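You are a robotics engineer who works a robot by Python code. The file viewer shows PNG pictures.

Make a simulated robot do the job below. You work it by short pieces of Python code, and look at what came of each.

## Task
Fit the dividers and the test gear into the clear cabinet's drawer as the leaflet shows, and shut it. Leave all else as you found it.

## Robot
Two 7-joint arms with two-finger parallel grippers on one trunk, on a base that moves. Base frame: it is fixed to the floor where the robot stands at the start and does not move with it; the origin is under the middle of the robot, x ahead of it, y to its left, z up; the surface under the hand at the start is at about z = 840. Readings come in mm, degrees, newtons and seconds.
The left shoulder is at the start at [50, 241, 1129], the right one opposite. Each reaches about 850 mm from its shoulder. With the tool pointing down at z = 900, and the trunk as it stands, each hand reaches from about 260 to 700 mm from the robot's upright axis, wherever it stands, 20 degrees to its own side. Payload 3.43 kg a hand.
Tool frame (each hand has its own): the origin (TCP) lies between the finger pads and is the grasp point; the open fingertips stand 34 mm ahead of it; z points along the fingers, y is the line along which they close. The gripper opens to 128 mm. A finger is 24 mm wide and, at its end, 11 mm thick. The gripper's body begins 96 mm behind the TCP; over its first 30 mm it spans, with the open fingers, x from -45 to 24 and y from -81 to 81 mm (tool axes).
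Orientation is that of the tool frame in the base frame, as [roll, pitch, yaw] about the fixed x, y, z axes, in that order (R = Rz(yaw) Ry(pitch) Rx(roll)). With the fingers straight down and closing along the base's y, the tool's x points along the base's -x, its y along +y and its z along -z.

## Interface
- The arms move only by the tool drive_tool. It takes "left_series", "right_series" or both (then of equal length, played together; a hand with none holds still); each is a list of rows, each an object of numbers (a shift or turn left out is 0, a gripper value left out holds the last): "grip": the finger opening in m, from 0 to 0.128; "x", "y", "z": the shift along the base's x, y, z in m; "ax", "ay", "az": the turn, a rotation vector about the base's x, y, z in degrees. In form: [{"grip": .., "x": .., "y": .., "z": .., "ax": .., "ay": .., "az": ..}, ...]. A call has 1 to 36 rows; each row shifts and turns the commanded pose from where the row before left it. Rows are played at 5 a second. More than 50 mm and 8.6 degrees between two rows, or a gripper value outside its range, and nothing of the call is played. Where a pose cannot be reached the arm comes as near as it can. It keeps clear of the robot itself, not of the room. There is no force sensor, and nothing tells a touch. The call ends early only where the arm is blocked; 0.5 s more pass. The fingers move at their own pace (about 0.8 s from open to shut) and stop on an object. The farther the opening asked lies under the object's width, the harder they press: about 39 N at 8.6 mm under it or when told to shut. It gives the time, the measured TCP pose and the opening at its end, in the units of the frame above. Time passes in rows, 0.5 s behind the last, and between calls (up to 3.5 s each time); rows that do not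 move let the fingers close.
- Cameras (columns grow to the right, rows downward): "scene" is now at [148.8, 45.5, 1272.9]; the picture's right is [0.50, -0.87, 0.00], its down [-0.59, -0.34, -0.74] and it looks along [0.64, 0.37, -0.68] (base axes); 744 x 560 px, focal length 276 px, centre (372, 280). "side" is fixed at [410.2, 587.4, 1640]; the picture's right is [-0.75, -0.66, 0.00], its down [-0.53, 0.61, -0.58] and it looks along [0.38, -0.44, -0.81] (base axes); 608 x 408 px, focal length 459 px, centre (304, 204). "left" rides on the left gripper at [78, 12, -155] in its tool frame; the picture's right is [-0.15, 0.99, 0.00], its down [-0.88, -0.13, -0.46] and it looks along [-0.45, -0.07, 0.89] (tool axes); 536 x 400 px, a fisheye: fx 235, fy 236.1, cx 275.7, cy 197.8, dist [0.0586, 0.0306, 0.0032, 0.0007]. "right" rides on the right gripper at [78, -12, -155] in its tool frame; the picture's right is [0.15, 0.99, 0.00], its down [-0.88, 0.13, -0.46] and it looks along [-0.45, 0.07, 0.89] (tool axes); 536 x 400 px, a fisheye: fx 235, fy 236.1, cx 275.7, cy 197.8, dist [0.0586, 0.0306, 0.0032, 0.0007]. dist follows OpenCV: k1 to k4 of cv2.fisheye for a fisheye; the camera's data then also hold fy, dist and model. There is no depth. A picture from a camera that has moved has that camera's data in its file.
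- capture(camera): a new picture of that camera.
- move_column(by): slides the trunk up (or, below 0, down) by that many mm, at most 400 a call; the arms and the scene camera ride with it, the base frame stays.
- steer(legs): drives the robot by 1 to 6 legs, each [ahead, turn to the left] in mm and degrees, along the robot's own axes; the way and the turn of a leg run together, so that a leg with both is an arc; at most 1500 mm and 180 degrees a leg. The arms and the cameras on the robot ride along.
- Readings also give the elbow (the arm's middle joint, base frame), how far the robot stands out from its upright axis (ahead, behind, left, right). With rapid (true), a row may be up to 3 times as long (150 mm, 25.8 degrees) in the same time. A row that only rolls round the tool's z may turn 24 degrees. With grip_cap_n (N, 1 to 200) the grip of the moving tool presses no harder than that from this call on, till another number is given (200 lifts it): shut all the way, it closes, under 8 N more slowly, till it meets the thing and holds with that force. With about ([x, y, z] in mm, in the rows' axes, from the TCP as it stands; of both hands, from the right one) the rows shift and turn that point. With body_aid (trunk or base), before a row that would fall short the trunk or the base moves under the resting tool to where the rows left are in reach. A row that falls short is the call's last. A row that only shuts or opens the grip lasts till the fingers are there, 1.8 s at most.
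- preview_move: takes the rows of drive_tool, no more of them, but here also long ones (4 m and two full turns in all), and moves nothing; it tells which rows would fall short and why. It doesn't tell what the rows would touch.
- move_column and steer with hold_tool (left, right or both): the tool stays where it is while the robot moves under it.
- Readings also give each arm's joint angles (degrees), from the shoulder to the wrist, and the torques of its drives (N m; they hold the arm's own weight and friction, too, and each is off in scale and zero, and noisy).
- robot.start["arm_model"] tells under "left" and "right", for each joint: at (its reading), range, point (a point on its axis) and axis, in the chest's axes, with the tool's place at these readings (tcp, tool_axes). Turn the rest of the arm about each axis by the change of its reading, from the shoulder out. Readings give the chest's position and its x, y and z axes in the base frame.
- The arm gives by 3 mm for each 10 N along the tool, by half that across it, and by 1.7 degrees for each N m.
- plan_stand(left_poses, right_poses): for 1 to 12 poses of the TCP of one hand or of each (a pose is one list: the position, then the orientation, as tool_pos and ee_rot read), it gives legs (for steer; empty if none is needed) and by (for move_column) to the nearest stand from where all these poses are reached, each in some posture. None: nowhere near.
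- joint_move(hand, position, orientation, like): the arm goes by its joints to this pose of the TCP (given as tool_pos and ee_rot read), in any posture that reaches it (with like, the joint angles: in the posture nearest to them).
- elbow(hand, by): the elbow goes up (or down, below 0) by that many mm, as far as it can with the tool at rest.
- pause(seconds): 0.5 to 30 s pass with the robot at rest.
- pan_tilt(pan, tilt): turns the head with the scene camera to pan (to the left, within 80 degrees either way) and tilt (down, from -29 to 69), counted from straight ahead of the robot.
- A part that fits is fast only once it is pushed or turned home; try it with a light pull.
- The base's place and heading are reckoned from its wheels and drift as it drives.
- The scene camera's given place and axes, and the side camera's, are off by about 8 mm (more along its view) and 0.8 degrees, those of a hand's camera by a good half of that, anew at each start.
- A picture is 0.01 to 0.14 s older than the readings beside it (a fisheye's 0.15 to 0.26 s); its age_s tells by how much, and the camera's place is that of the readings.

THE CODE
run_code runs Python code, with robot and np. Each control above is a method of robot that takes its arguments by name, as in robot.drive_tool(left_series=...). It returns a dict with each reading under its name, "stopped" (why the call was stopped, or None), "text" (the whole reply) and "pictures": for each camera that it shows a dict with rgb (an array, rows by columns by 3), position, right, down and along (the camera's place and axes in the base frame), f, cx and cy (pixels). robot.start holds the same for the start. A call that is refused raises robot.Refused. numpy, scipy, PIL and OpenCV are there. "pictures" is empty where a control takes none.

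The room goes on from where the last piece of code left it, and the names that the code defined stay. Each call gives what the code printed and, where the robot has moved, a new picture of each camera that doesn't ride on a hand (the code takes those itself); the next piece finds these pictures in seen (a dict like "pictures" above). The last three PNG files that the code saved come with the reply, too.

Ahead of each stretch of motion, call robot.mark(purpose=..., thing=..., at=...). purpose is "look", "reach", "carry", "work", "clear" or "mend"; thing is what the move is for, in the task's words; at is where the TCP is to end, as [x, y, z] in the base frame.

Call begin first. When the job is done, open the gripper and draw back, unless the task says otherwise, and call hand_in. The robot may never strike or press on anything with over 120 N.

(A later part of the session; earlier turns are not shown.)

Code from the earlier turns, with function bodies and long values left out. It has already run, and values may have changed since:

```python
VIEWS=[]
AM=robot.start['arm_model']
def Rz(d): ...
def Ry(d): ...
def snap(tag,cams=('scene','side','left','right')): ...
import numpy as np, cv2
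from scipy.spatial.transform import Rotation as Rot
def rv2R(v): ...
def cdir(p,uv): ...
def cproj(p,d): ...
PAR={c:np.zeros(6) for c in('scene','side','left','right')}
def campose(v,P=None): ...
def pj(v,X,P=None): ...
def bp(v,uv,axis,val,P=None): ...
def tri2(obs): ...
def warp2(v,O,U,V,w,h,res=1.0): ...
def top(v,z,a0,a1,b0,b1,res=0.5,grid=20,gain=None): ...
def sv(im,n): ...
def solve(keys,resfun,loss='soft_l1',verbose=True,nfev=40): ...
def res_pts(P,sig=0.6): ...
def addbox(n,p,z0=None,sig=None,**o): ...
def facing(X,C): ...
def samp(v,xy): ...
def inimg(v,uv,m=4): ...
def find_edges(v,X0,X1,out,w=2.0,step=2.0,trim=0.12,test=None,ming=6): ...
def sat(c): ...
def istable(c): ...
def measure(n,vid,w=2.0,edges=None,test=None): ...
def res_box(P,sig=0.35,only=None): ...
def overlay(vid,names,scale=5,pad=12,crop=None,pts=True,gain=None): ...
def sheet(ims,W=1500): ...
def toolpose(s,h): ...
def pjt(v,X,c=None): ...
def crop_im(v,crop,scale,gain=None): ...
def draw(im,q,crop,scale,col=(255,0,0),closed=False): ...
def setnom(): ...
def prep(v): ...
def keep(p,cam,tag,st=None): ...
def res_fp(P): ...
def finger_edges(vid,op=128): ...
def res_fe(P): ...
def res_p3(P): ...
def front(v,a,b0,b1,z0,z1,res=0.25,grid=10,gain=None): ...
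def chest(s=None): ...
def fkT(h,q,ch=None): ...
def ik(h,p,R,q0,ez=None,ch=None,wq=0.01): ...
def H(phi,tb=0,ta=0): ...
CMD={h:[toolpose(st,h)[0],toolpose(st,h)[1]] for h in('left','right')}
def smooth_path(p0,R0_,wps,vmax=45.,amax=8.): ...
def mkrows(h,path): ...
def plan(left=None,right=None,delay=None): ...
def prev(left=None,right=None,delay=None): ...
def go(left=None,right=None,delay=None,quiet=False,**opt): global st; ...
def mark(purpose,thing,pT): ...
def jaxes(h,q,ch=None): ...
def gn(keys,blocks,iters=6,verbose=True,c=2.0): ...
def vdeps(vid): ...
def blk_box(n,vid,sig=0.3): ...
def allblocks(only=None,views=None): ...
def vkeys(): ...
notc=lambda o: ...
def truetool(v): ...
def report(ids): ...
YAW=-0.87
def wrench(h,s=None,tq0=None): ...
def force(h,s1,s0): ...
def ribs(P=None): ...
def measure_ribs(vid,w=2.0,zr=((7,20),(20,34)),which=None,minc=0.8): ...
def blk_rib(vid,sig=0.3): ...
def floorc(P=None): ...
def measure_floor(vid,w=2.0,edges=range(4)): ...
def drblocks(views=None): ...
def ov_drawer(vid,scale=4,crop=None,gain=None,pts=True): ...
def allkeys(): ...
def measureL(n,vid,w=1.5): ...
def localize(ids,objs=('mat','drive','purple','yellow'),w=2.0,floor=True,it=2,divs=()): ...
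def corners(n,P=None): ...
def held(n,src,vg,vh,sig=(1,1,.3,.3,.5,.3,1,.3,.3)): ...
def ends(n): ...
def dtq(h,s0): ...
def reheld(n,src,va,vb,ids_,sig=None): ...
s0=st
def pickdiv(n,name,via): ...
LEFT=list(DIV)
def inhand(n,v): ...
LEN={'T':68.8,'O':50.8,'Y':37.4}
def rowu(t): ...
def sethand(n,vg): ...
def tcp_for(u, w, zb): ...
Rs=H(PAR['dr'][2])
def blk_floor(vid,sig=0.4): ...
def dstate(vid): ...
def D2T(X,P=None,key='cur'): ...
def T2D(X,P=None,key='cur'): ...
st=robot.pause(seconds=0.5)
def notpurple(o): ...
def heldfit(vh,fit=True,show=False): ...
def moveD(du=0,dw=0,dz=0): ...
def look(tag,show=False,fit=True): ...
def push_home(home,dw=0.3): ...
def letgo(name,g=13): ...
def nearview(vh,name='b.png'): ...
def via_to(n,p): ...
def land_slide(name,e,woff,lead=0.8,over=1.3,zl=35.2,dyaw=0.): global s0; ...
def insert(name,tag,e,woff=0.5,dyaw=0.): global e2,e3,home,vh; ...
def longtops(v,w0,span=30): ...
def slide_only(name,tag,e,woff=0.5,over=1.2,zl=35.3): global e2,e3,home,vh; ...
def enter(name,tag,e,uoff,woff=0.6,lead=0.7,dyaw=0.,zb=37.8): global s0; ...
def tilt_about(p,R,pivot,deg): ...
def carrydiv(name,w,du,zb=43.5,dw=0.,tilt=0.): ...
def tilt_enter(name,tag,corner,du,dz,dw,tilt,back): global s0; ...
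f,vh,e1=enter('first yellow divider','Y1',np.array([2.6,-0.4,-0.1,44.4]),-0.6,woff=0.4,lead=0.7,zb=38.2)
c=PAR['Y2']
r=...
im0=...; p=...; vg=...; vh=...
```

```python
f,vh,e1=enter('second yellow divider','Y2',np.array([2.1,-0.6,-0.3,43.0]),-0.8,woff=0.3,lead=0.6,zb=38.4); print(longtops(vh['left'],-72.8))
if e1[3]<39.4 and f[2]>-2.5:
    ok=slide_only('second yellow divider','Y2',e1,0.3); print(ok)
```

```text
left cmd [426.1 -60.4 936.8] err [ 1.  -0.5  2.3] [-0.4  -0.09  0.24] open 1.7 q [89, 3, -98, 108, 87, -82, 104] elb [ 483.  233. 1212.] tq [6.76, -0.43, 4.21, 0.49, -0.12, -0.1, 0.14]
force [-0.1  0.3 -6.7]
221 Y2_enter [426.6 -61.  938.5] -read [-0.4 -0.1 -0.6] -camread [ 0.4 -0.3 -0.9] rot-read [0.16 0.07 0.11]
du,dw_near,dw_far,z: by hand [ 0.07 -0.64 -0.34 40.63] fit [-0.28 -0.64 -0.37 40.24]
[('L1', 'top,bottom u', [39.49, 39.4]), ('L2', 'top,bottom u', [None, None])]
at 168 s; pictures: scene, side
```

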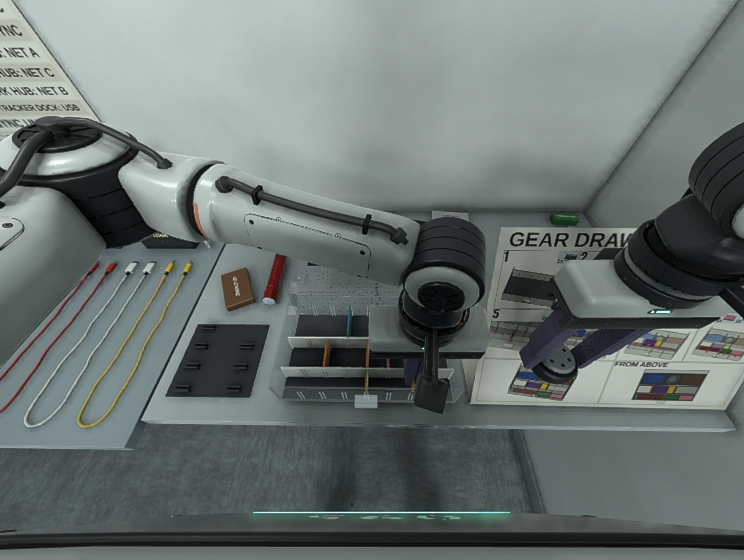

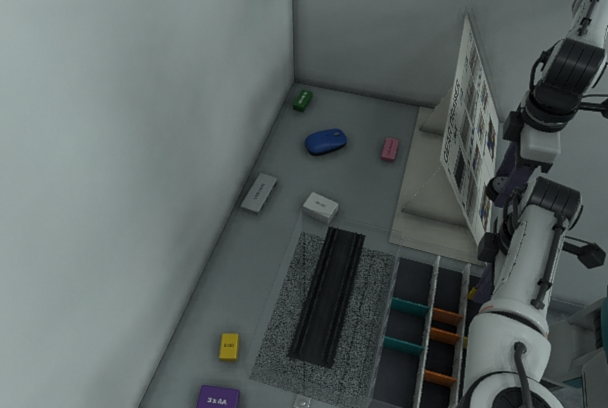

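```python
p=CMD['left'][0].copy()
go(left=[dict(p=p+moveD(0,0,3.2),n=1),dict(p=p+moveD(-1.1,0,3.2),n=2),dict(p=p+moveD(-1.1,0,-0.6),n=2),dict(n=1)]); f=force('left',st,s0); print(np.round(f[:3],1))
vh,e1=look('Y2_m1'); print(longtops(vh['left'],-72.8))
if e1[3]<39.4 and f[2]>-2.5:
    ok=slide_only('second yellow divider','Y2',e1,0.3); print(ok)
```

```text
left cmd [425.  -60.4 936.2] err [ 0.3  1.6 -1.3] [-0.1   0.2   0.14] open 1.7 q [89, 3, -98, 107, 87, -82, 104] elb [ 485.  233. 1210.] tq [7.96, -1.16, 6.6, 0.25, -0.15, -0.08, 0.11]
[-0.   0.2  0.2]
224 Y2_m1 [425.7 -60.  935.3] -read [ 0.4 -1.3  0.4] -camread [-0.6  0.4  0.6] rot-read [-0.    0.05  0.19]
du,dw_near,dw_far,z: by hand [-1.12  0.38  0.68 37.43] fit [-1.19  0.47  0.74 37.39]
[('L1', 'top,bottom u', [39.39, 39.16]), ('L2', 'top,bottom u', [None, None])]
left cmd [425.2 -59.8 932.3] err [ 0.8 -0.  -2.6] [-0.2   0.3   0.14] open 1.7 q [88, 3, -99, 107, 86, -82, 104] elb [ 485.  233. 1208.] tq [8.0, -0.99, 6.55, 0.43, -0.12, -0.15, 0.11]
force [-0.1  0.4  0.4]
227 Y2_land [425.6 -60.  931.3] -read [-0.4 -0.2  1.6] -camread [-0.4  1.5  0.4] rot-read [ 0.06 -0.    0.2 ]
du,dw_near,dw_far,z: by hand [-1.21  0.37  0.68 33.38] fit [-1.05  0.47  0.75 33.44]
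left cmd [425.2 -60.7 894.3] err [1.1 0.7 4.5] [-0.1  -0.1   0.24] open 1.7 q [87, 2, -102, 106, 83, -79, 104] elb [ 483.  226. 1197.] tq [5.78, -1.46, 2.47, -0.22, -0.49, 0.75, 0.13]
force [  0.4  -3.2 -14.9]
230 Y2_home [425.5 -61.1 898. ] -read [-0.7 -1.1 -0.8] -camread [0.5 0.1 0.7] rot-read [0.07 0.06 0.04]
du,dw_near,dw_far,z: by hand [-1.03 -0.57 -0.31  0.16] fit [-1.03 -0.57 -0.31  0.16]
True
at 171 s; pictures: scene, side
```

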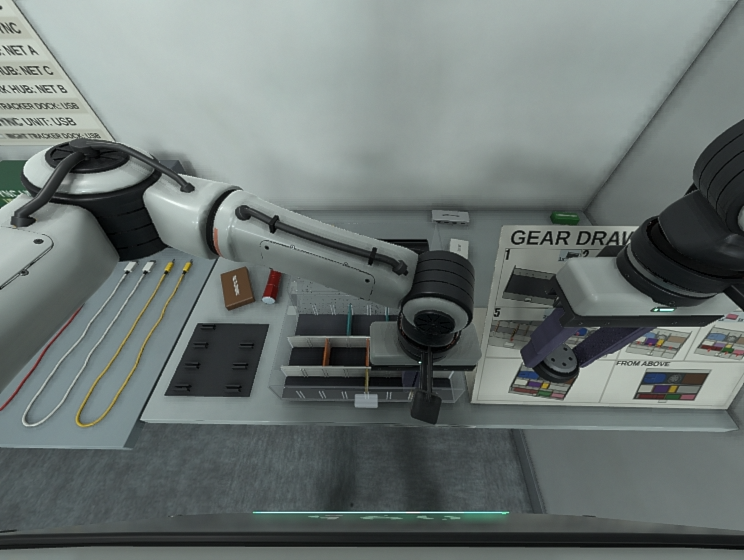

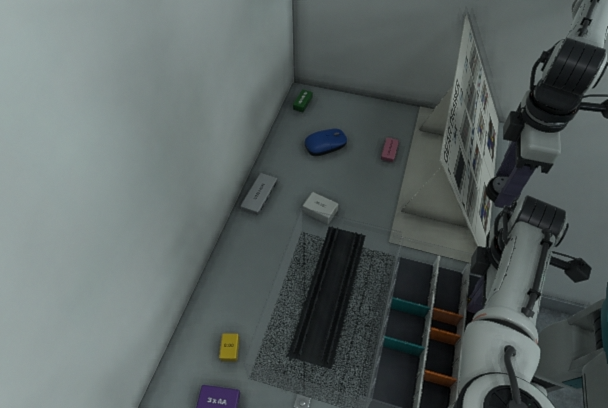

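```python
def toolwarp(v,O,U,V,w,h,res):
    uu,vv=np.meshgrid(np.arange(int(round(w/res)))*res,np.arange(int(round(h/res)))*res)
    q=pjt(v,np.array(O,float)+uu[...,None]*np.array(U,float)+vv[...,None]*np.array(V,float)).astype(np.float32)
    return cv2.remap(np.asarray(v['rgb']).astype(np.uint8),q[...,0],q[...,1],cv2.INTER_CUBIC)
im=toolwarp(VIEWS[2],[11.6,-100,-110],[0,1,0],[0,0,1],200,150,0.2).copy()
im=np.clip(im*1.4,0,255).astype(np.uint8)
for y in (-81,-75,-64,64,75,81): cv2.line(im,(int((y+100)/.2),0),(int((y+100)/.2),750),(255,0,0),1)
for z in (34,14,-6,-26,-96): cv2.line(im,(0,int((z+110)/.2)),(1000,int((z+110)/.2)),(255,255,0),1)
sv(im,'a.png')
sdv=keep(robot.capture(camera='side')['pictures']['side'],'side','alldiv',st)
sv(top(VIEWS[73+1],839,570,960,-640,-130,0.36,20,gain=(10,150)),'b.png')
print(VIEWS[74]['cam'],VIEWS[126]['cam'])
sv(top(VIEWS[126],839,700,960,-640,-130,0.36,20,gain=(10,200)),'c.png')
```

```text
side scene
at 171 s; pictures: a.png, b.png, c.png
```

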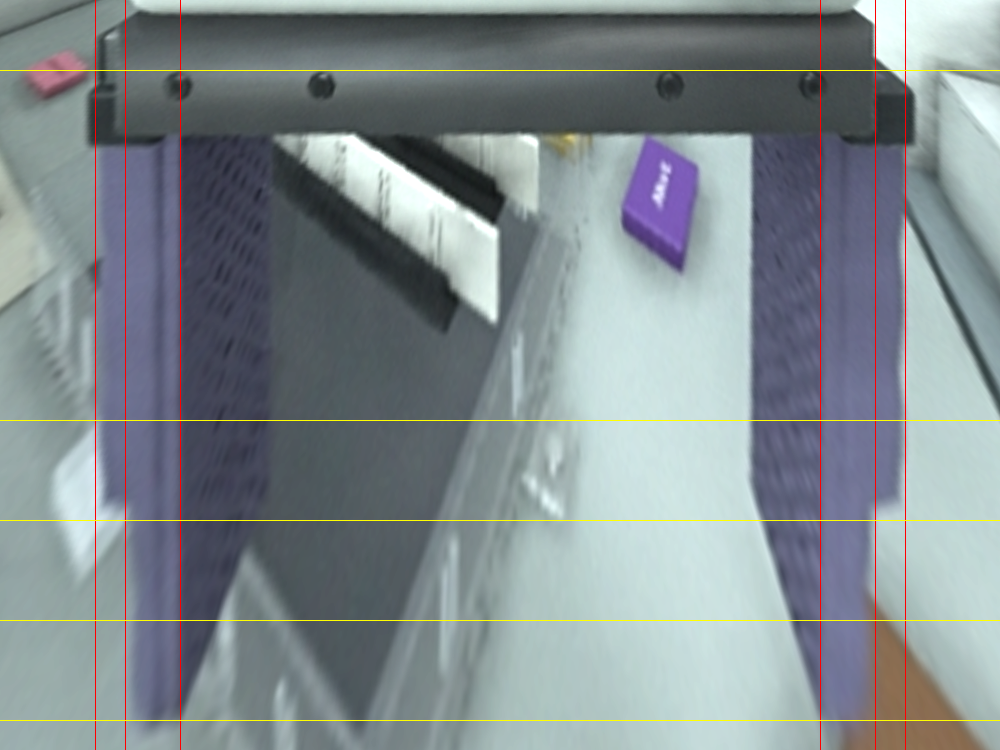

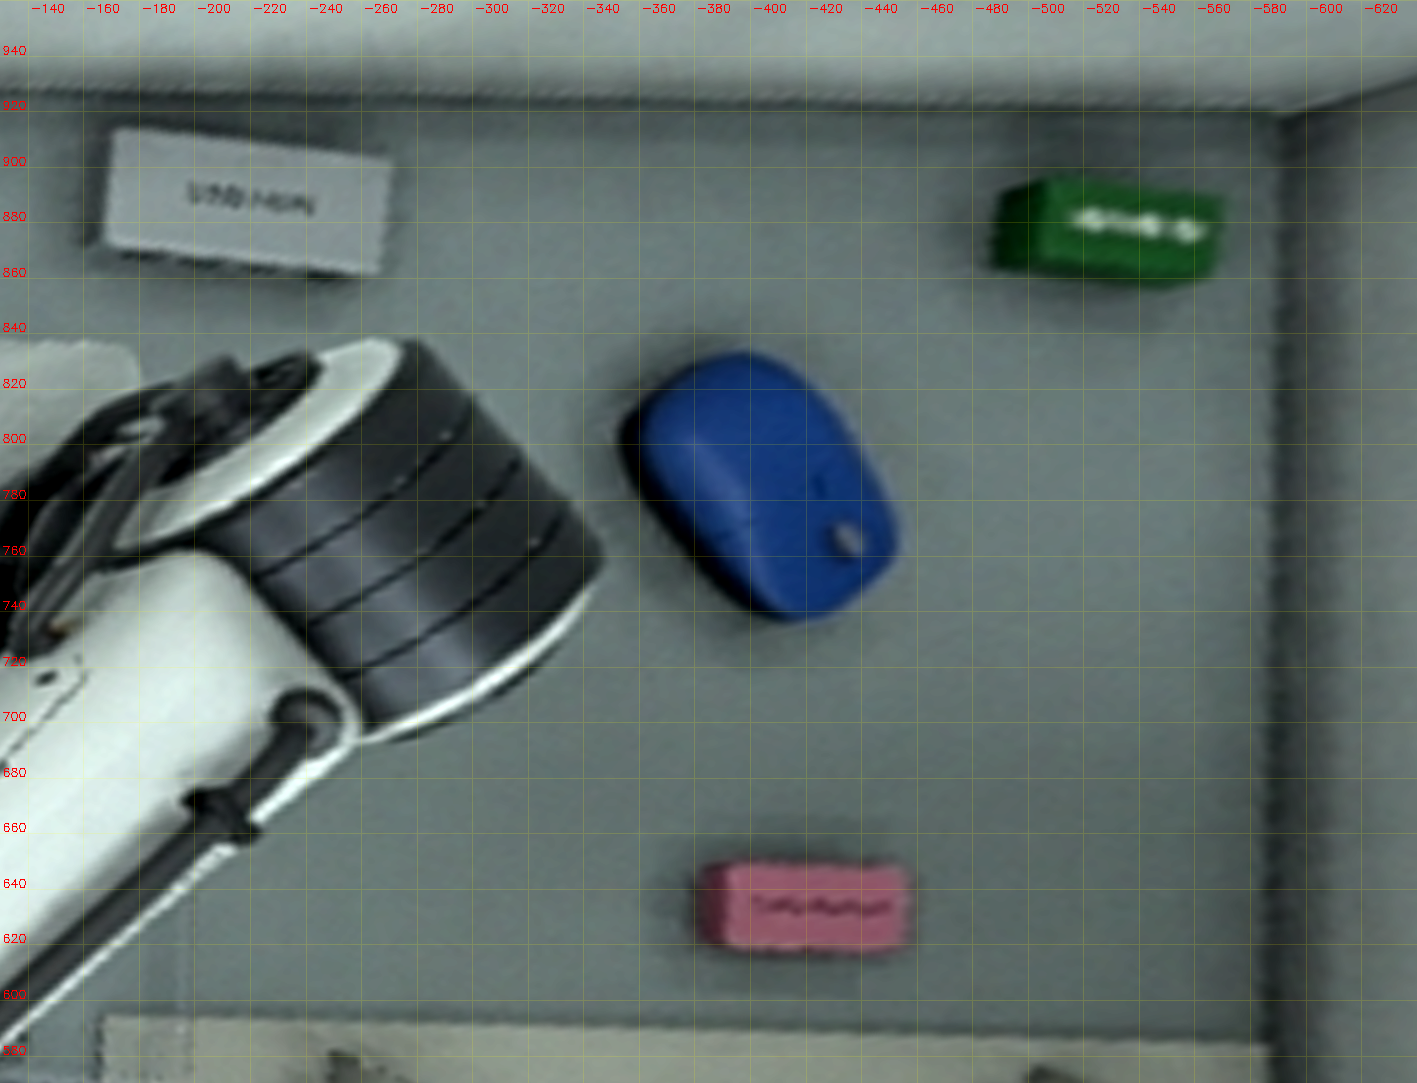

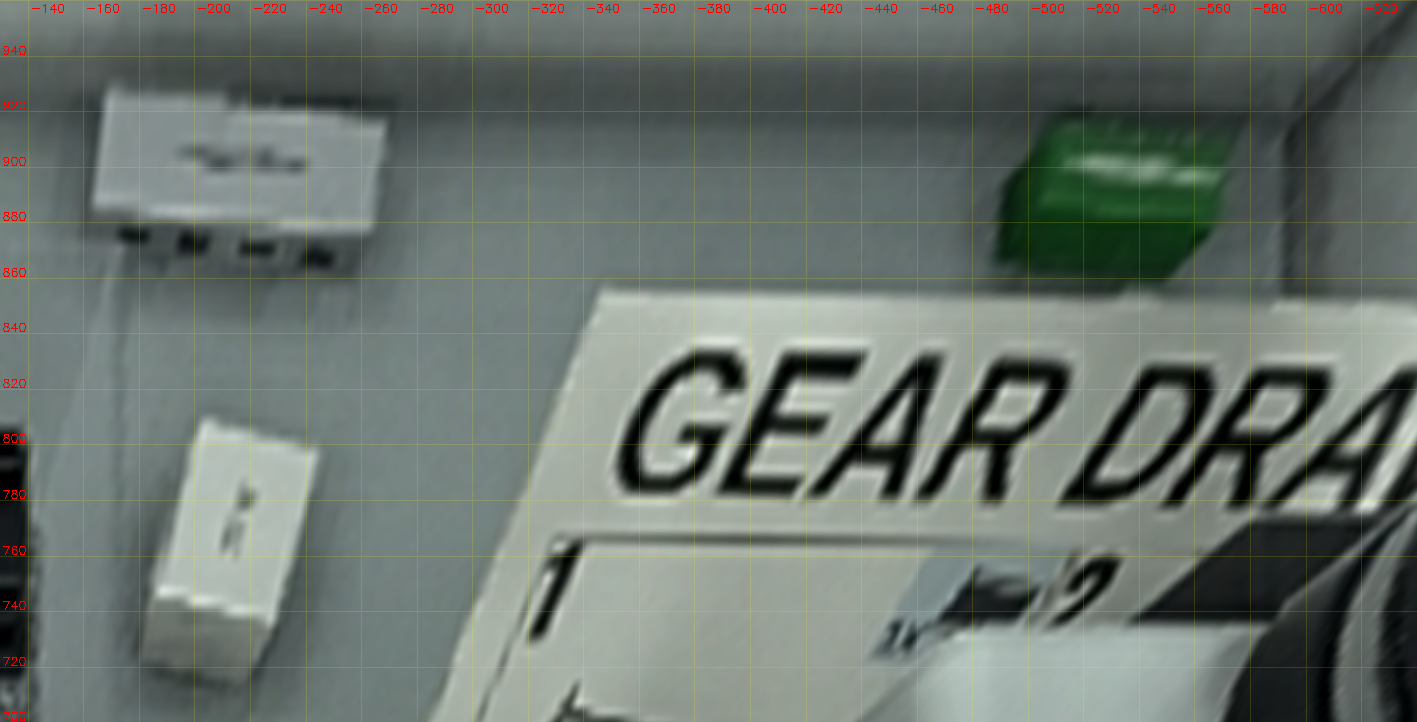

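```python
def boxd(X,c,half,R=None):
    d=(X-np.array(c))@(R if R is not None else np.eye(3)); q=np.abs(d)-np.array(half)
    return np.linalg.norm(np.maximum(q,0),axis=-1)+np.minimum(q.max(-1),0)
RY=Rz(-0.87); ang=np.degrees(np.arctan2(548-402.5,1104-841))
def obstacles():
    o={'leaflet':([472.5,-376,972.5],[2,212,151],Rz(-1.0)@Ry(ang)),
     'gusset1':([525,-242,890],[55,2,50],RY),'gusset2':([520,-502,890],[55,2,50],RY),
     'backwall':([975,-200,1200],[50,1200,600],RY),'rightwall':([600,-640,1200],[900,50,600],RY),
     'table':([650,-100,788.5],[275,490,50],RY),'cabinet':([675,8.5,880],[94,153,41],RY),'rack':([679,8.5,927],[36,122,8],RY),
     'gear_left':([850,700,900],[110,300,100],RY)}
    D,W=PAR['dg'][:2]
    for n,c,h in(('dfront',[-1.5,0,31],[1.5,W/2+3,31]),('dback',[D+1.5,0,31],[1.5,W/2+3,31]),('dleft',[D/2,W/2+1.5,31],[D/2+10,1.5,31]),('dright',[D/2,-W/2-1.5,31],[D/2+10,1.5,31]),
      ('L1',[39.4,0,20],[1.5,W/2,20]),('L2',[94.4,0,20],[1.5,W/2,20])): o[n]=(D2T(c),h,RY)
    for t,ws in(('T',(1,-1)),('O',(2,0,-1)),('Y',(0,-2))):
        for k in ws: o['%s%d'%(t,k)]=(D2T([rowu(t),k*36.38,20]),[LEN[t]/2+.5,1.5,20],RY)
    for n,(c,h,y) in ITEMS.items(): o[n]=([c[0],c[1],838.5+h[2]/2],np.array(h)/2,Rz(y))
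    return o
ITEMS={'drive':((648.4,305.5),(99,58,15),24.8),'purple':((811.5,211),(61,43,18),8.4),'yellow':((826,122.5),(27,42,20),15.3),'white':((749,-207),(61,41,25),-14.5),
 'hub':((885,-209),(42,97,12),-5.5),'mouse':((779,-388),(98,58,30),33),'pink':((633,-412),(29,62,16),-1),'green':((873.5,-517),(28,62,22),-5),'torch':((679,227),(138,28,27),0)}
def grid_box(lo,hi,step):
    ax=[np.linspace(l,h,max(2,int(np.ceil((h-l)/step))+1)) for l,h in zip(lo,hi)]; G=np.stack(np.meshgrid(*ax,indexing='ij'),-1).reshape(-1,3)
    m=((G==np.array(lo))|(G==np.array(hi))).any(1); return G[m]
def robotpts(h,q,op,ch=None,heldbox=None,pose=None):
    p,R,pts=fkT(h,q,ch); out=[]
    if pose is not None: p,R=pose
    t=np.linspace(0,1,10)[:,None]
    out.append(('upper',pts[1]+(pts[3]-pts[1])*t,np.full(10,52.))); out.append(('elbow',pts[3][None],np.array([63.])))
    out.append(('fore',pts[3]+(pts[5]-pts[3])*t,np.linspace(48,42,10))); sy=12 if h=='left' else -12
    T=lambda X:p+np.asarray(X,float)@R.T
    out.append(('wrist',T([[0,0,-236],[0,0,-200],[0,0,-170]]),np.array([50.,40,42])))
    out.append(('body',T(np.vstack([grid_box([-45,-70,-150],[24,70,-96],14),grid_box([-60,-28,-165],[-40,28,-110],14)])),0.))
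    out.append(('cam',T([[85,sy,-168],[60,sy,-200],[85,sy,-205]]),np.array([30.,22,18])))
    F=[grid_box([-12,s*op/2 if s>0 else -op/2-11,-9],[12,op/2+11 if s>0 else -op/2,34],5) for s in(1,-1)]+[grid_box([-12,op/2 if s>0 else -op/2-17,-96],[12,op/2+17 if s>0 else -op/2,-9],12) for s in(1,-1)]
    out.append(('finger',T(np.vstack(F)),0.))
    if heldbox is not None: out.append(('held',T(heldbox),0.))
    return out
def clearance(h,q,op,skip=(),heldbox=None,ch=None,pose=None):
    res={}; O=obstacles()
    for part,X,r in robotpts(h,q,op,ch,heldbox,pose):
        for n,(c,half,R) in O.items():
            if n in skip: continue
            res[(part,n)]=float((boxd(X,c,half,R)-r).min())
    return res
def simq(h,q,p,R,ch=None,n=6):
    rg=np.array(AM[h]['range']); q=np.array(q,float)
    for it in range(n):
        pp,RR,pts=fkT(h,q,ch); ax=jaxes(h,q,ch); J=np.vstack([np.cross(ax,pp-pts).T/1000,ax.T*0.3])
        e=np.r_[(p-pp)/1000,Rot.from_matrix(R@RR.T).as_rotvec()*0.3]; dq=J.T@np.linalg.solve(J@J.T+1e-5*np.eye(6),e)
        q=np.clip(q+np.degrees(dq),rg[:,0],rg[:,1])
    return q,np.linalg.norm(p-fkT(h,q,ch)[0])
def check(h,wps,op,skip=(),heldbox=None,q0=None,start=None,ch=None,lim=22,verbose=True):
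    path=smooth_path(*(start or CMD[h]),wps); q=np.array(q0 if q0 is not None else st[h+'_joint angles'],float); worst={}; em=0
    pl,Rl=start or CMD[h]
    for k,(p,R,g) in enumerate(path):
        if g is not None and g>12: op=g if heldbox is None else op
        for f in(0.5,1):
            pm=pl+(p-pl)*f; Rm=rv2R(Rot.from_matrix(R@Rl.T).as_rotvec()*f)@Rl
            q,e=simq(h,q,pm,Rm,ch); em=max(em,e)
            for key,d in clearance(h,q,op,skip,heldbox,ch,(pm,Rm)).items():
                if d<worst.get(key,(1e9,))[0]: worst[key]=(d,k)
        pl,Rl=p,R
    if verbose: print(h,len(path),'rows; ik err',round(em,1),'q',np.round(q).astype(int).tolist(),'elbow',np.round(fkT(h,q,ch)[2][3]),'\n   ',[(a,b,round(d,1),k) for (a,b),(d,k) in sorted(worst.items(),key=lambda x:x[1][0]) if d<lim][:12])
    return q
zt=838.6
p=CMD['left'][0].copy(); c=PAR['drive']; print(np.round(c,1))
pkd=np.array([c[0],c[1],zt+6+34]); Rd=H(c[2])
WL=[dict(p=p+[0,0,48],r=8),dict(p=[470,20,985],g=76,r=12),dict(p=[590,270,975],R=H(20),r=12),dict(p=pkd+[0,0,42],R=Rd,r=0),dict(n=1)]
check('left',WL+[dict(p=pkd)],13)
tp=D2T([130.9,0.2,41.6+34])
t=np.linspace(0,2*np.pi,24)[:,None]; puckpts=np.vstack([np.hstack([28*np.cos(t),28*np.sin(t),np.full((24,1),z)]) for z in(20.5,43.7)])
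WR=[dict(p=[440,-120,1015],r=10),dict(p=[530,0,985],R=H(YAW),r=10),dict(p=tp+[0,0,14]),dict(n=1)]
check('right',WR+[dict(p=tp)],56,heldbox=puckpts)
prev(left=WL,right=WR,delay={'right':6})
```

```text
[646.7 305.2  24.8  98.4  57.3  15.7]
left 16 rows; ik err 0.0 q [85, 47, -101, 81, 89, -75, 59] elbow [ 397.  453. 1192.] 
    [('finger', 'Y-2', 4.9, 0), ('finger', 'dfront', 5.9, 0), ('finger', 'table', 6.1, 15), ('finger', 'L1', 8.0, 0), ('finger', 'drive', 8.5, 15), ('finger', 'torch', 14.7, 15), ('finger', 'O-1', 18.5, 1)]
right 11 rows; ik err 0.0 q [83, 11, -93, 93, 83, -86, 83] elbow [ 479. -283. 1180.] 
    [('finger', 'T1', 1.6, 10), ('finger', 'T-1', 1.6, 10), ('held', 'T1', 6.7, 10), ('held', 'L2', 7.0, 10), ('held', 'T-1', 7.1, 10), ('held', 'dback', 7.2, 8), ('held', 'O0', 10.1, 10), ('held', 'leaflet', 10.3, 1), ('held', 'cabinet', 14.0, 8), ('elbow', 'rightwall', 18.0, 0), ('finger', 'leaflet', 19.0, 2)]
16 rows: every row is in reach
at 171 s; pictures: scene, side
```

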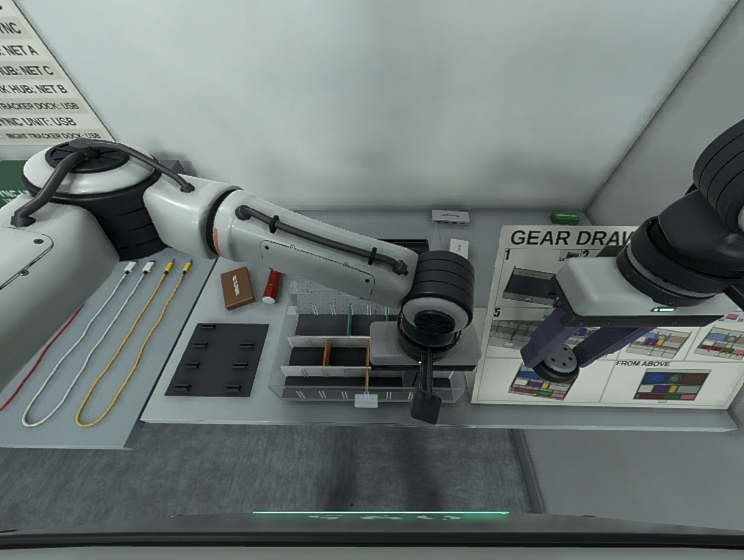

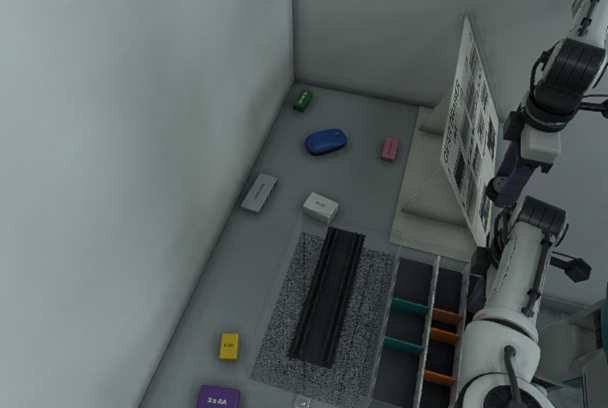

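```python
p=letgo('second yellow divider')
mark('reach','drive (test gear)',pkd)
go(left=[dict(p=p+[0,0,45],r=8),dict(p=[470,20,985],g=76,r=12),dict(p=[590,270,975],R=H(20),r=12),dict(p=pkd+[0,0,36],R=Rd),dict(n=1)])
vd=snap('drive_above',('left','scene','side','right'))
sv(sheet([crop_im(vd['scene'],(255,290,485,420),4),crop_im(vd['right'],(320,140,500,290),4)],1700),'c.png')
WR=[dict(p=[425,-130,1020],r=5),dict(p=[525,0,985],R=H(YAW),r=10),dict(p=tp+[0,0,16]),dict(n=1)]
check('right',WR,56,heldbox=puckpts)
mark('carry','round puck (test gear)',tp)
go(right=WR)
vp=snap('puck_hover',('right','scene','side')); ids=[x['id'] for x in vp.values()]
localize(ids,objs=('mat',)); report(ids[:1])
i=vd['left']['id']; measure('drive',i,3); measure('purple',i,3); measure('mat',i,3); gn(['v%d'%i],allblocks(views=[i]),verbose=False); measure('drive',i,1.5);gn(['v%d'%i],allblocks(views=[i]),verbose=False); report([i]); print(CMD['left'][0])
sv(sheet([ov_drawer(ids[0],3,pts=False),overlay(i,['drive'],3,25)],1700),'a.png')
pt,Rt=truetool(vp['right']); print('TCP in drawer',np.round(T2D(pt),1))
im=toolwarp(vp['right'],[35,-40,20.7],[0,1,0],[-1,0,0],80,70,0.12).copy(); cv2.circle(im,(333,292),int(22.5/.12),(255,0,0),1); sv(im,'b.png')
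```

```text
left cmd [646.7 305.2 914.6] err [-0.2  1.9 -4.1] [-0.13  0.05  0.28] open 75.8 q [87, 49, -98, 83, 89, -79, 59] elb [ 392.  458. 1203.] tq [9.92, -0.08, 6.3, 0.33, -0.18, -0.02, 0.15]
right 10 rows; ik err 0.0 q [84, 11, -92, 93, 84, -87, 83] elbow [ 480. -284. 1191.] 
    [('held', 'dback', 7.2, 8), ('held', 'T1', 10.4, 8), ('held', 'L2', 10.6, 8), ('held', 'T-1', 10.7, 8), ('held', 'O0', 12.8, 8), ('held', 'cabinet', 14.0, 8), ('elbow', 'rightwall', 15.6, 0), ('finger', 'T1', 17.6, 8), ('finger', 'T-1', 17.6, 8), ('held', 'leaflet', 20.1, 0)]
right cmd [539.2  10.6 938.9] err [-0.4  0.5 -0.7] [-0.   -0.2   0.07] open 55.9 q [85, 11, -92, 93, 84, -87, 84] elb [ 481. -281. 1189.] tq [17.05, 0.77, 6.75, 2.25, -0.24, 0.17, -0.19]
238 puck_hover [539.3  11.1 939.5] -read [0.4 0.  1.3] -camread [0.5 0.6 0.7] rot-read [-0.01 -0.01 -0.24]
234 drive_above [646.6 305.9 912.4] -read [ 0.1 -1.2  1.9] -camread [ 0.5 -1.2  0.1] rot-read [-0.02  0.12  0.02]
[646.73846778 305.23731693 914.6       ]
TCP in drawer [130.9   0.7  92.2]
at 178 s; pictures: scene, side, c.png, a.png, b.png
```

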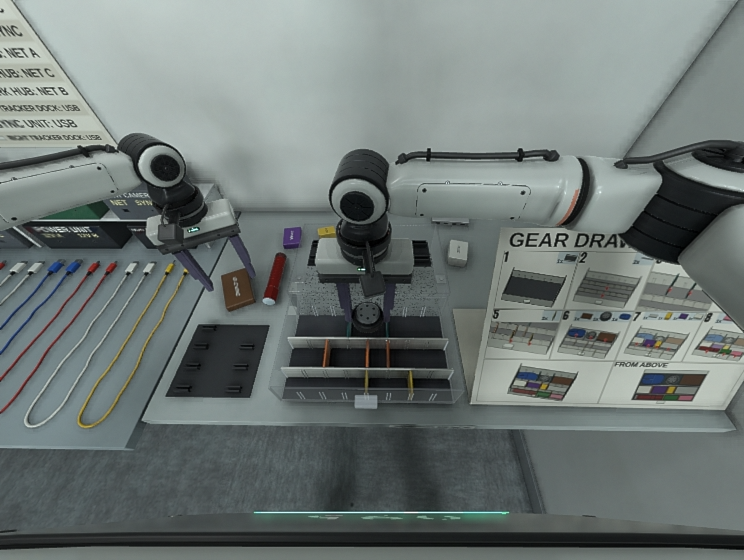

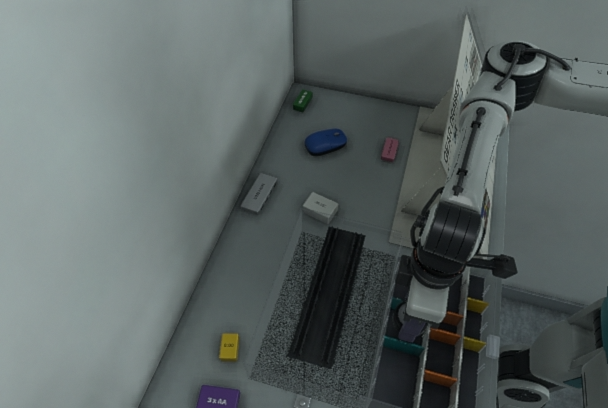

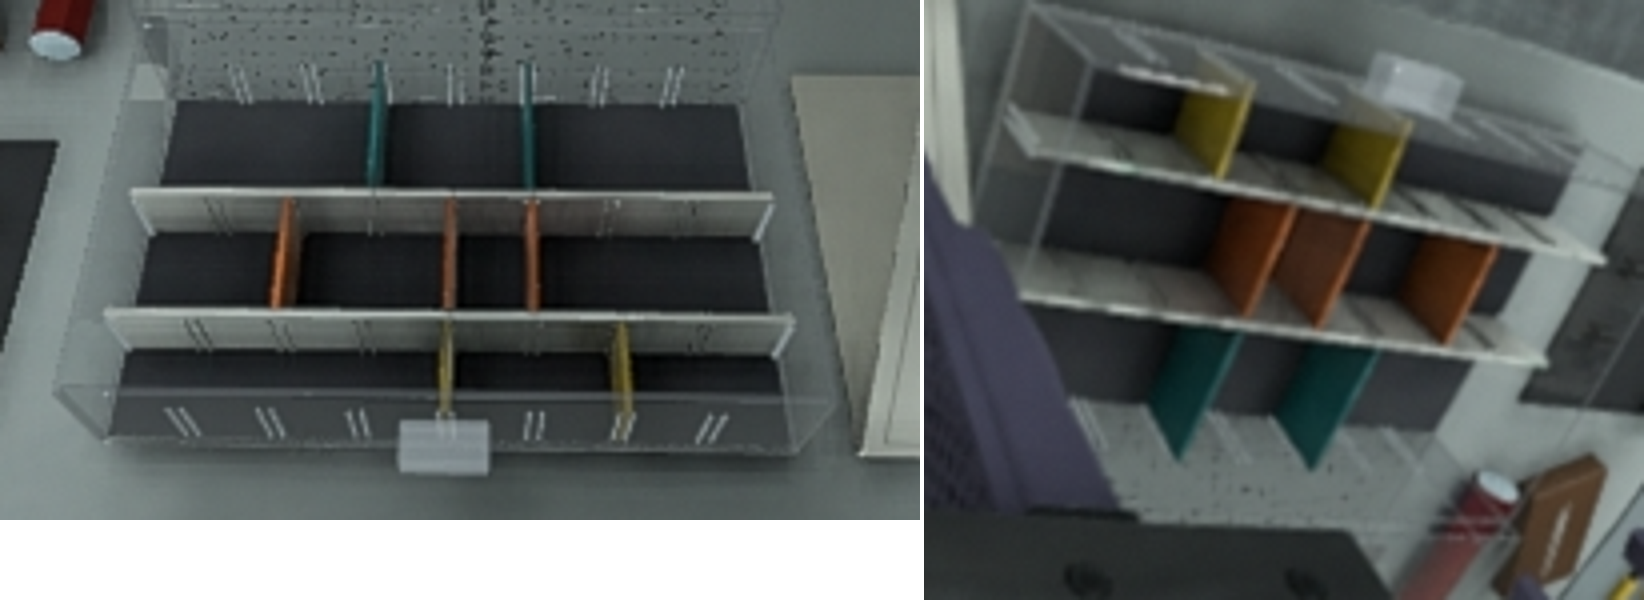

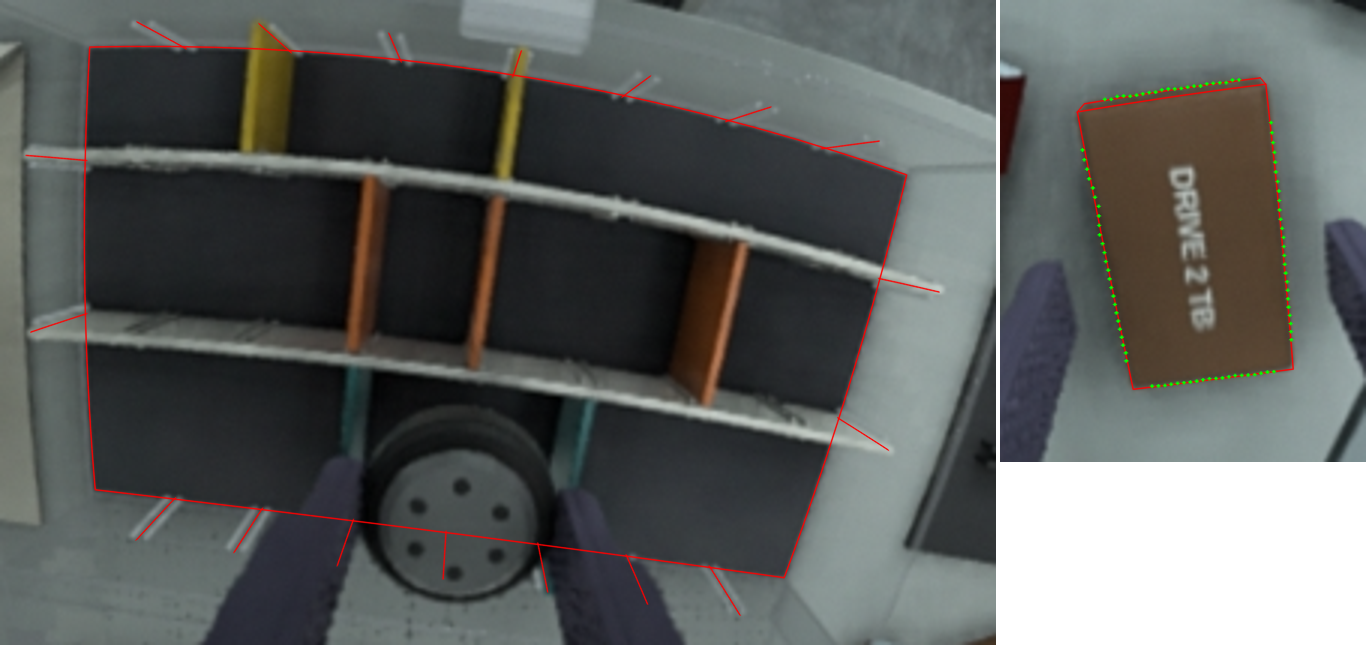

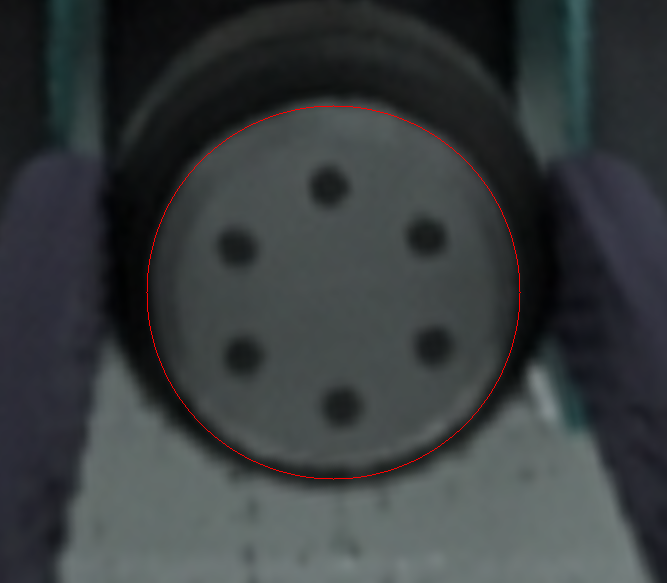

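```python
tp=CMD['right'][0]+[0,-0.4,-16.6]
go(right=[dict(p=tp,v=8),dict(n=1)])
mark('clear','round puck (test gear)',[520,-300,1215])
go(right=[dict(g=62)])
WR=[dict(p=tp+[0,0,50],r=8),dict(p=[520,-60,1150],r=15),dict(p=[520,-300,1215],R=H(15),g=80)]
check('right',WR,62); prev(right=WR)
vv=snap('puck_in',('right',)); sv(crop_im(vv['right'],(150,90,400,260),4),'a.png')
for i in (34,39,75,17,26,72):
    v=VIEWS[i]; im=v['rgb'].astype(float); m=(im[...,1]>im[...,0]*1.35)&(im[...,2]>im[...,0]*1.35)&(abs(im[...,1]-im[...,2])<18)&(im[...,1]>45)
    m=cv2.erode(m.astype(np.uint8),np.ones((5,5))); yy,xx=np.nonzero(m); C,R=campose(v); d=cdir(v,np.stack([xx,yy],1))@R.T
    k=(d[:,2]<-0.1)&(d[:,0]<0); X=C+d[k]*((820-C[2])/d[k,2])[:,None]; X=X[(X[:,0]<370)&(abs(X[:,1])<220)]
    print(i,np.round(C),len(X),np.round(X[np.argmax(X[:,0])]) if len(X) else None)
```

```text
right cmd [539.2  10.2 922.3] err [-0.4  1.9  1.1] [-0.   -0.2  -0.03] open 55.9 q [83, 11, -93, 93, 83, -86, 84] elb [ 478. -284. 1184.] tq [15.37, 0.48, 5.65, 1.78, -0.39, 0.47, -0.22]
right cmd [539.2  10.2 922.3] err [-0.1  2.3  1.1] [-0.   -0.2  -0.03] open 61.9 q [83, 11, -93, 93, 83, -86, 84] elb [ 478. -284. 1184.] tq [15.16, 0.79, 5.01, 1.88, -0.44, 0.14, -0.21]
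right 13 rows; ik err 8.5 q [117, 57, -81, 101, 112, -115, 36] elbow [ 339. -493. 1308.] 
    [('finger', 'T-1', 13.5, 0), ('finger', 'T1', 13.5, 0)]
13 rows: every row is in reach
34 [ 670.  105. 1174.] 3888 [163. -98. 820.]
39 [ 457.  110. 1127.] 13372 [267.   1. 820.]
75 [ 512.  109. 1124.] 8650 [170.  61. 820.]
17 [ 344. -258. 1143.] 1619 [ 271. -138.  820.]
26 [ 316.   22. 1058.] 4 [ 176. -161.  820.]
72 [ 710.  107. 1134.] 2013 [156. -89. 820.]
at 180 s; pictures: scene, side, a.png
```

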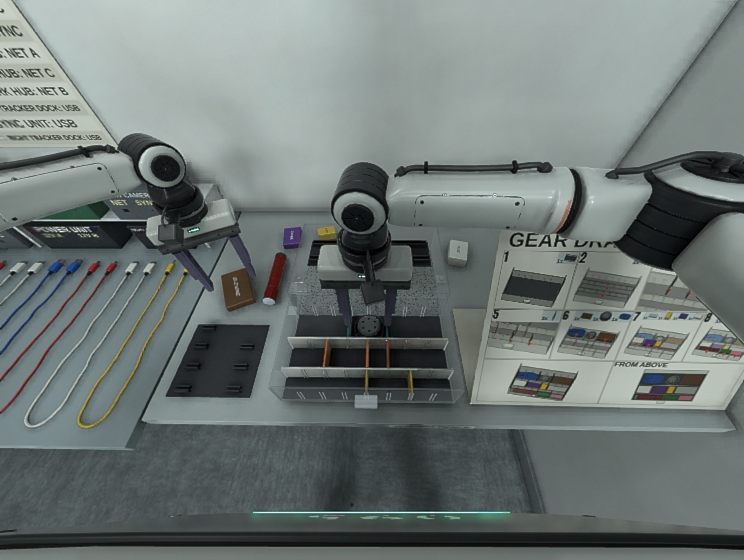

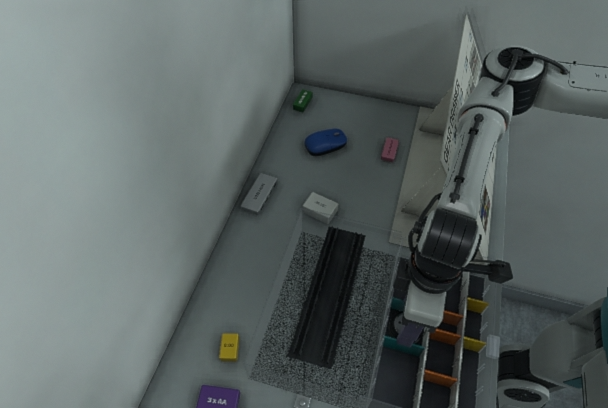

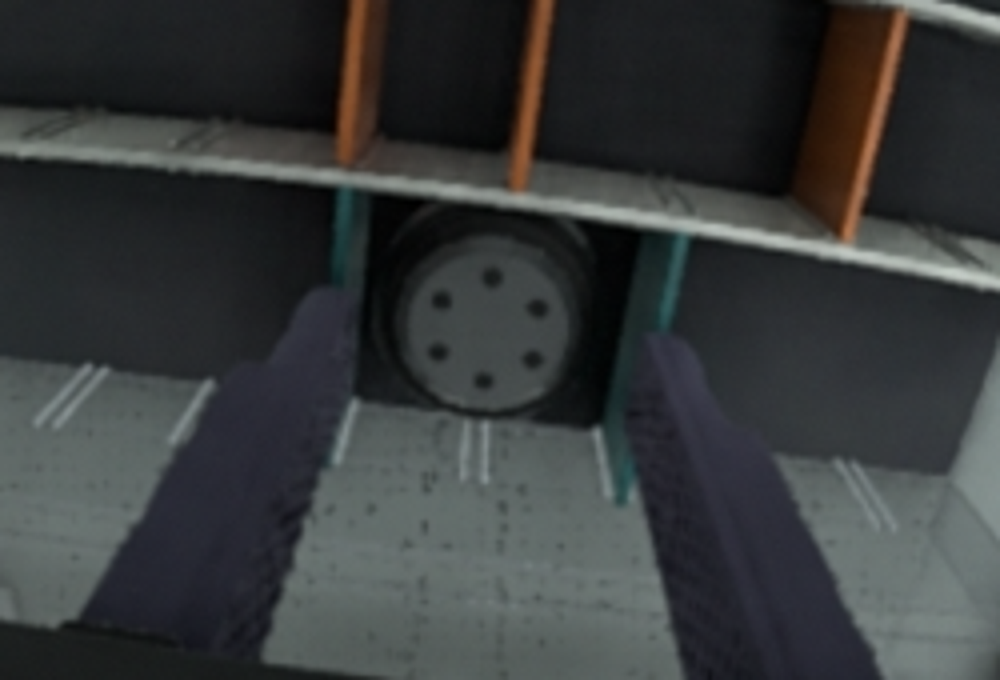

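```python
import inspect
vs=snap('ctx')
print(vs)
print(type(vs['scene']), vs['scene'].keys() if hasattr(vs['scene'],'keys') else '')
from PIL import Image
def up(v,s): 
    im=Image.fromarray(v['rgb']); return im.resize((int(im.width*s),int(im.height*s)),Image.LANCZOS)
```

```text
heading': [114.1, 48.0, 25.9], 'stands out': [572.0, 280.0, 526.0, 331.0], 'chest position': [112.6, 50.3, 1220.9], 'chest axes': [[0.8994, 0.4372, 0.0004], [-0.4372, 0.8994, 0.0], [-0.0003, -0.0002, 1.0]], 'head pan, tilt': [0.1, 51.9]}, 'id': 242, 'stand': 1, 'R0': array([[ 1.31631649e-03, -7.87103310e-01,  6.16819785e-01],
       [-9.99999133e-01, -1.01838448e-03,  8.34508815e-04],
       [-2.86849512e-05, -6.16820349e-01, -7.87103968e-01]]), 'C0': array([ 274.73846851,   -3.56425619, 1350.6       ])}, 'side': {'position': array([ 410.2,  587.4, 1640. ]), 'right': array([-0.7537, -0.6573,  0.    ]), 'down': array([-0.5342,  0.6125, -0.5826]), 'along': array([ 0.3829, -0.4391, -0.8127]), 'f': 459.1, 'cx': 304.0, 'cy': 204.0, 'age_s': 0.117, 'rgb': array([[[155, 169, 167],
        [154, 167, 166],
        [155, 168, 168],
        ...,
        [110, 121, 119],
        [110, 121, 119],
        [110, 120, 118]],

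       [[154, 168, 166],
        [154, 168, 166],
        [153, 167, 166],
        ...,
        [109, 120, 118],
        [111, 122, 120],
        [111, 120, 119]],

       [[155, 169, 167],
        [154, 167, 166],
        [154, 168, 166],
        ...,
        [109, 121, 118],
        [109, 120, 119],
        [109, 119, 118]],

       ...,

       [[140, 152, 151],
        [139, 152, 151],
        [139, 151, 150],
        ...,
        [ 60,  67,  65],
        [ 61,  68,  66],
        [ 60,  67,  66]],

       [[140, 151, 151],
        [139, 150, 151],
        [140, 151, 151],
        ...,
        [ 61,  68,  66],
        [ 59,  67,  65],
        [ 60,  67,  66]],

       [[139, 151, 151],
        [139, 150, 150],
        [140, 151, 151],
        ...,
        [ 60,  67,  65],
        [ 60,  68,  66],
        [ 62,  68,  66]]], shape=(408, 608, 3), dtype=uint8), 'cam': 'side', 'tag': 'ctx', 'st': {'stopped': None, 'clock': 179.7, 'left_tool_pos': [447.2, 558.5, 910.8], 'left_ee_rot': [-179.9, 0.0, -129.0], 'left_opening': 75.8, 'left_joint angles': [86.6, 48.8, -98.0, 83.1, 89.1, -79.2, 59.6], 'left_joint torques': [9.91, -0.28, 6.59, 0.38, -0.08, -0.14, 0.13], 'left_elbow': [152.6, 583.4, 1205.7], 'right_tool_pos': [479.5, 246.7, 923.4], 'right_ee_rot': [180.0, 0.2, -155.0], 'right_opening': 61.9, 'right_joint angles': [83.1, 10.7, -93.0, 92.7, 82.9, -86.1, 83.5], 'right_joint torques': [15.16, 0.79, 5.01, 1.88, -0.44, 0.14, -0.21], 'right_elbow': [554.1, -46.3, 1184.4], "right joints allow a turn about the tool's z of": [90.0, -250.0], 'trunk travel left (down, up)': [-389.0, 12.0], 'robot x, y, heading': [114.1, 48.0, 25.9], 'stands out': [572.0, 280.0, 526.0, 331.0], 'chest position': [112.6, 50.3, 1220.9], 'chest axes': [[0.8994, 0.4372, 0.0004], [-0.4372, 0.8994, 0.0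], [-0.0003, -0.0002, 1.0]], 'head pan, tilt': [0.1, 51.9]}, 'id': 243, 'stand': 1, 'R0': array([[-9.65053859e-01, -2.12992385e-01,  1.52660711e-01],
       [-2.62051614e-01,  7.84338570e-01, -5.62265026e-01],
       [ 2.04855021e-05, -5.82621019e-01, -8.12743962e-01]]), 'C0': array([ 625.57597141,  349.22414577, 1640.        ])}, 'left': {'position': array([ 388.7,  505.8, 1065.8]), 'right': array([-0.6767,  0.7362, -0.0028]), 'down': array([0.6537, 0.6026, 0.4577]), 'along': array([ 0.3386,  0.308 , -0.8891]), 'f': 235.0, 'cx': 275.7, 'cy': 197.8, 'fy': 236.1, 'dist': array([0.0586, 0.0306, 0.0032, 0.0007]), 'model': 'fisheye', 'age_s': 0.17, 'rgb': array([[[0, 0, 0],
        [0, 0, 0],
        [0, 0, 0],
        ...,
        [0, 0, 0],
        [0, 1, 1],
        [0, 0, 0]],

       [[1, 0, 1],
        [0, 0, 0],
        [0, 0, 0],
        ...,
        [1, 0, 2],
        [0, 0, 1],
        [0, 0, 0]],

       [[1, 0, 0],
        [0, 0, 0],
        [0, 0, 0],
        ...,
        [1, 1, 2],
        [0, 1, 2],
        [0, 1, 1]],

       ...,

       [[0, 0, 0],
        [0, 0, 0],
        [0, 0, 0],
        ...,
        [0, 0, 0],
        [0, 0, 0],
        [0, 1, 1]],

       [[0, 0, 0],
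        [1, 0, 1],
        [1, 0, 0],
        ...,
        [2, 2, 1],
        [1, 1, 1],
        [0, 0, 0]],

       [[0, 0, 0],
        [0, 0, 0],
        [0, 0, 0],
        ...,
        [1, 1, 0],
        [0, 0, 0],
        [1, 0, 1]]], shape=(400, 536, 3), dtype=uint8), 'cam': 'left', 'tag': 'ctx', 'st': {'stopped': None, 'clock': 179.7, 'left_tool_pos': [447.2, 558.5, 910.8], 'left_ee_rot': [-179.9, 0.0, -129.0], 'left_opening': 75.8, 'left_joint angles': [86.6, 48.8, -98.0, 83.1, 89.1, -79.2, 59.6], 'left_joint torques': [9.91, -0.28, 6.59, 0.38, -0.08, -0.14, 0.13], 'left_elbow': [152.6, 583.4, 1205.7], 'right_tool_pos': [479.5, 246.7, 923.4], 'right_ee_rot': [180.0, 0.2, -155.0], 'right_opening': 61.9, 'right_joint angles': [83.1, 10.7, -93.0, 92.7, 82.9, -86.1, 83.5], 'right_joint torques': [15.16, 0.79, 5.01, 1.88, -0.44, 0.14, -0.21], 'right_elbow': [554.1, -46.3, 1184.4], "right joints allow a turn about the tool's z of": [90.0, -250.0], 'trunk travel left (down, up)': [-389.0, 12.0], 'robot x, y, heading': [114.1, 48.0, 25.9], 'stands out': [572.0, 280.0, 526.0, 331.0], 'chest position': [112.6, 50.3, 1220.9], 'chest axes': [[0.8994, 0.4372, 0.0004], [-0.4372, 0.8994, 0.0], [-0.0003, -0.0002, 1.0]], 'head pan, tilt': [0.1, 51.9]}, 'id': 244, 'stand': 1, 'R0': array([[-0.28630215,  0.85197258,  0.43837632],
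       [ 0.95813754,  0.25547587,  0.12924604],
       [-0.00188048,  0.45702823, -0.8894502 ]]), 'C0': array([ 570.88345044,  285.14099514, 1065.06722057])}, 'right': {'position': array([ 414.9,  202.4, 1078.9]), 'right': array([-5.486e-01,  8.361e-01,  8.000e-04]), 'down': array([0.7435, 0.4874, 0.4579]), 'along': array([ 0.3826,  0.2518, -0.889 ]), 'f': 235.0, 'cx': 275.7, 'cy': 197.8, 'fy': 236.1, 'dist': array([0.0586, 0.0306, 0.0032, 0.0007]), 'model': 'fisheye', 'age_s': 0.217, 'rgb': array([[[0, 0, 0],
        [1, 0, 1],
        [0, 0, 1],
        ...,
        [0, 0, 0],
        [1, 0, 0],
        [1, 0, 0]],

       [[1, 0, 0],
        [0, 0, 0],
        [0, 0, 1],
        ...,
        [0, 0, 0],
        [0, 0, 0],
        [1, 1, 1]],

       [[1, 0, 0],
        [1, 0, 1],
        [0, 0, 0],
        ...,
        [0, 0, 0],
        [1, 1, 1],
        [0, 1, 1]],

       ...,

       [[0, 0, 0],
        [0, 0, 0],
        [0, 0, 0],
        ...,
        [1, 0, 0],
        [0, 0, 0],
        [1, 1, 1]],

       [[0, 0, 0],
        [0, 0, 0],
        [0, 0, 0],
        ...,
        [0, 0, 0],
        [0, 0, 0],
        [0, 0, 0]],

       [[0, 0, 0],
        [0, 0, 0],
        [0, 0, 0],
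        ...,
        [0, 0, 0],
        [0, 1, 0],
        [1, 1, 1]]], shape=(400, 536, 3), dtype=uint8), 'cam': 'right', 'tag': 'ctx', 'st': {'stopped': None, 'clock': 179.7, 'left_tool_pos': [447.2, 558.5, 910.8], 'left_ee_rot': [-179.9, 0.0, -129.0], 'left_opening': 75.8, 'left_joint angles': [86.6, 48.8, -98.0, 83.1, 89.1, -79.2, 59.6], 'left_joint torques': [9.91, -0.28, 6.59, 0.38, -0.08, -0.14, 0.13], 'left_elbow': [152.6, 583.4, 1205.7], 'right_tool_pos': [479.5, 246.7, 923.4], 'right_ee_rot': [180.0, 0.2, -155.0], 'right_opening': 61.9, 'right_joint angles': [83.1, 10.7, -93.0, 92.7, 82.9, -86.1, 83.5], 'right_joint torques': [15.16, 0.79, 5.01, 1.88, -0.44, 0.14, -0.21], 'right_elbow': [554.1, -46.3, 1184.4], "right joints allow a turn about the tool's z of": [90.0, -250.0], 'trunk travel left (down, up)': [-389.0, 12.0], 'robot x, y, heading': [114.1, 48.0, 25.9], 'stands out': [572.0, 280.0, 526.0, 331.0], 'chest position': [112.6, 50.3, 1220.9], 'chest axes': [[0.8994, 0.4372, 0.0004], [-0.4372, 0.8994, 0.0], [-0.0003, -0.0002, 1.0]], 'head pan, tilt': [0.1, 51.9]}, 'id': 245, 'stand': 1, 'R0': array([[-1.28892614e-01,  8.81279678e-01,  4.54678813e-01],
       [ 9.91658557e-01,  1.14551424e-01,  5.90870318e-02],
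       [-1.19051389e-05,  4.58502018e-01, -8.88693366e-01]]), 'C0': array([ 461.69891093,    1.41187988, 1078.21921547])}}
<class 'dict'> dict_keys(['position', 'right', 'down', 'along', 'f', 'cx', 'cy', 'age_s', 'rgb', 'cam', 'tag', 'st', 'id', 'stand', 'R0', 'C0'])
at 180 s; pictures: none, as the robot has not moved
```

```python
sv(np.array(up(vs['scene'],2)),'a.png')
sv(np.array(up(vs['side'],2.5)),'b.png')
sv(np.hstack([np.array(up(vs['left'],1.6)),np.array(up(vs['right'],1.6))]),'c.png')
```

```text
at 180 s; pictures: a.png, b.png, c.png
```

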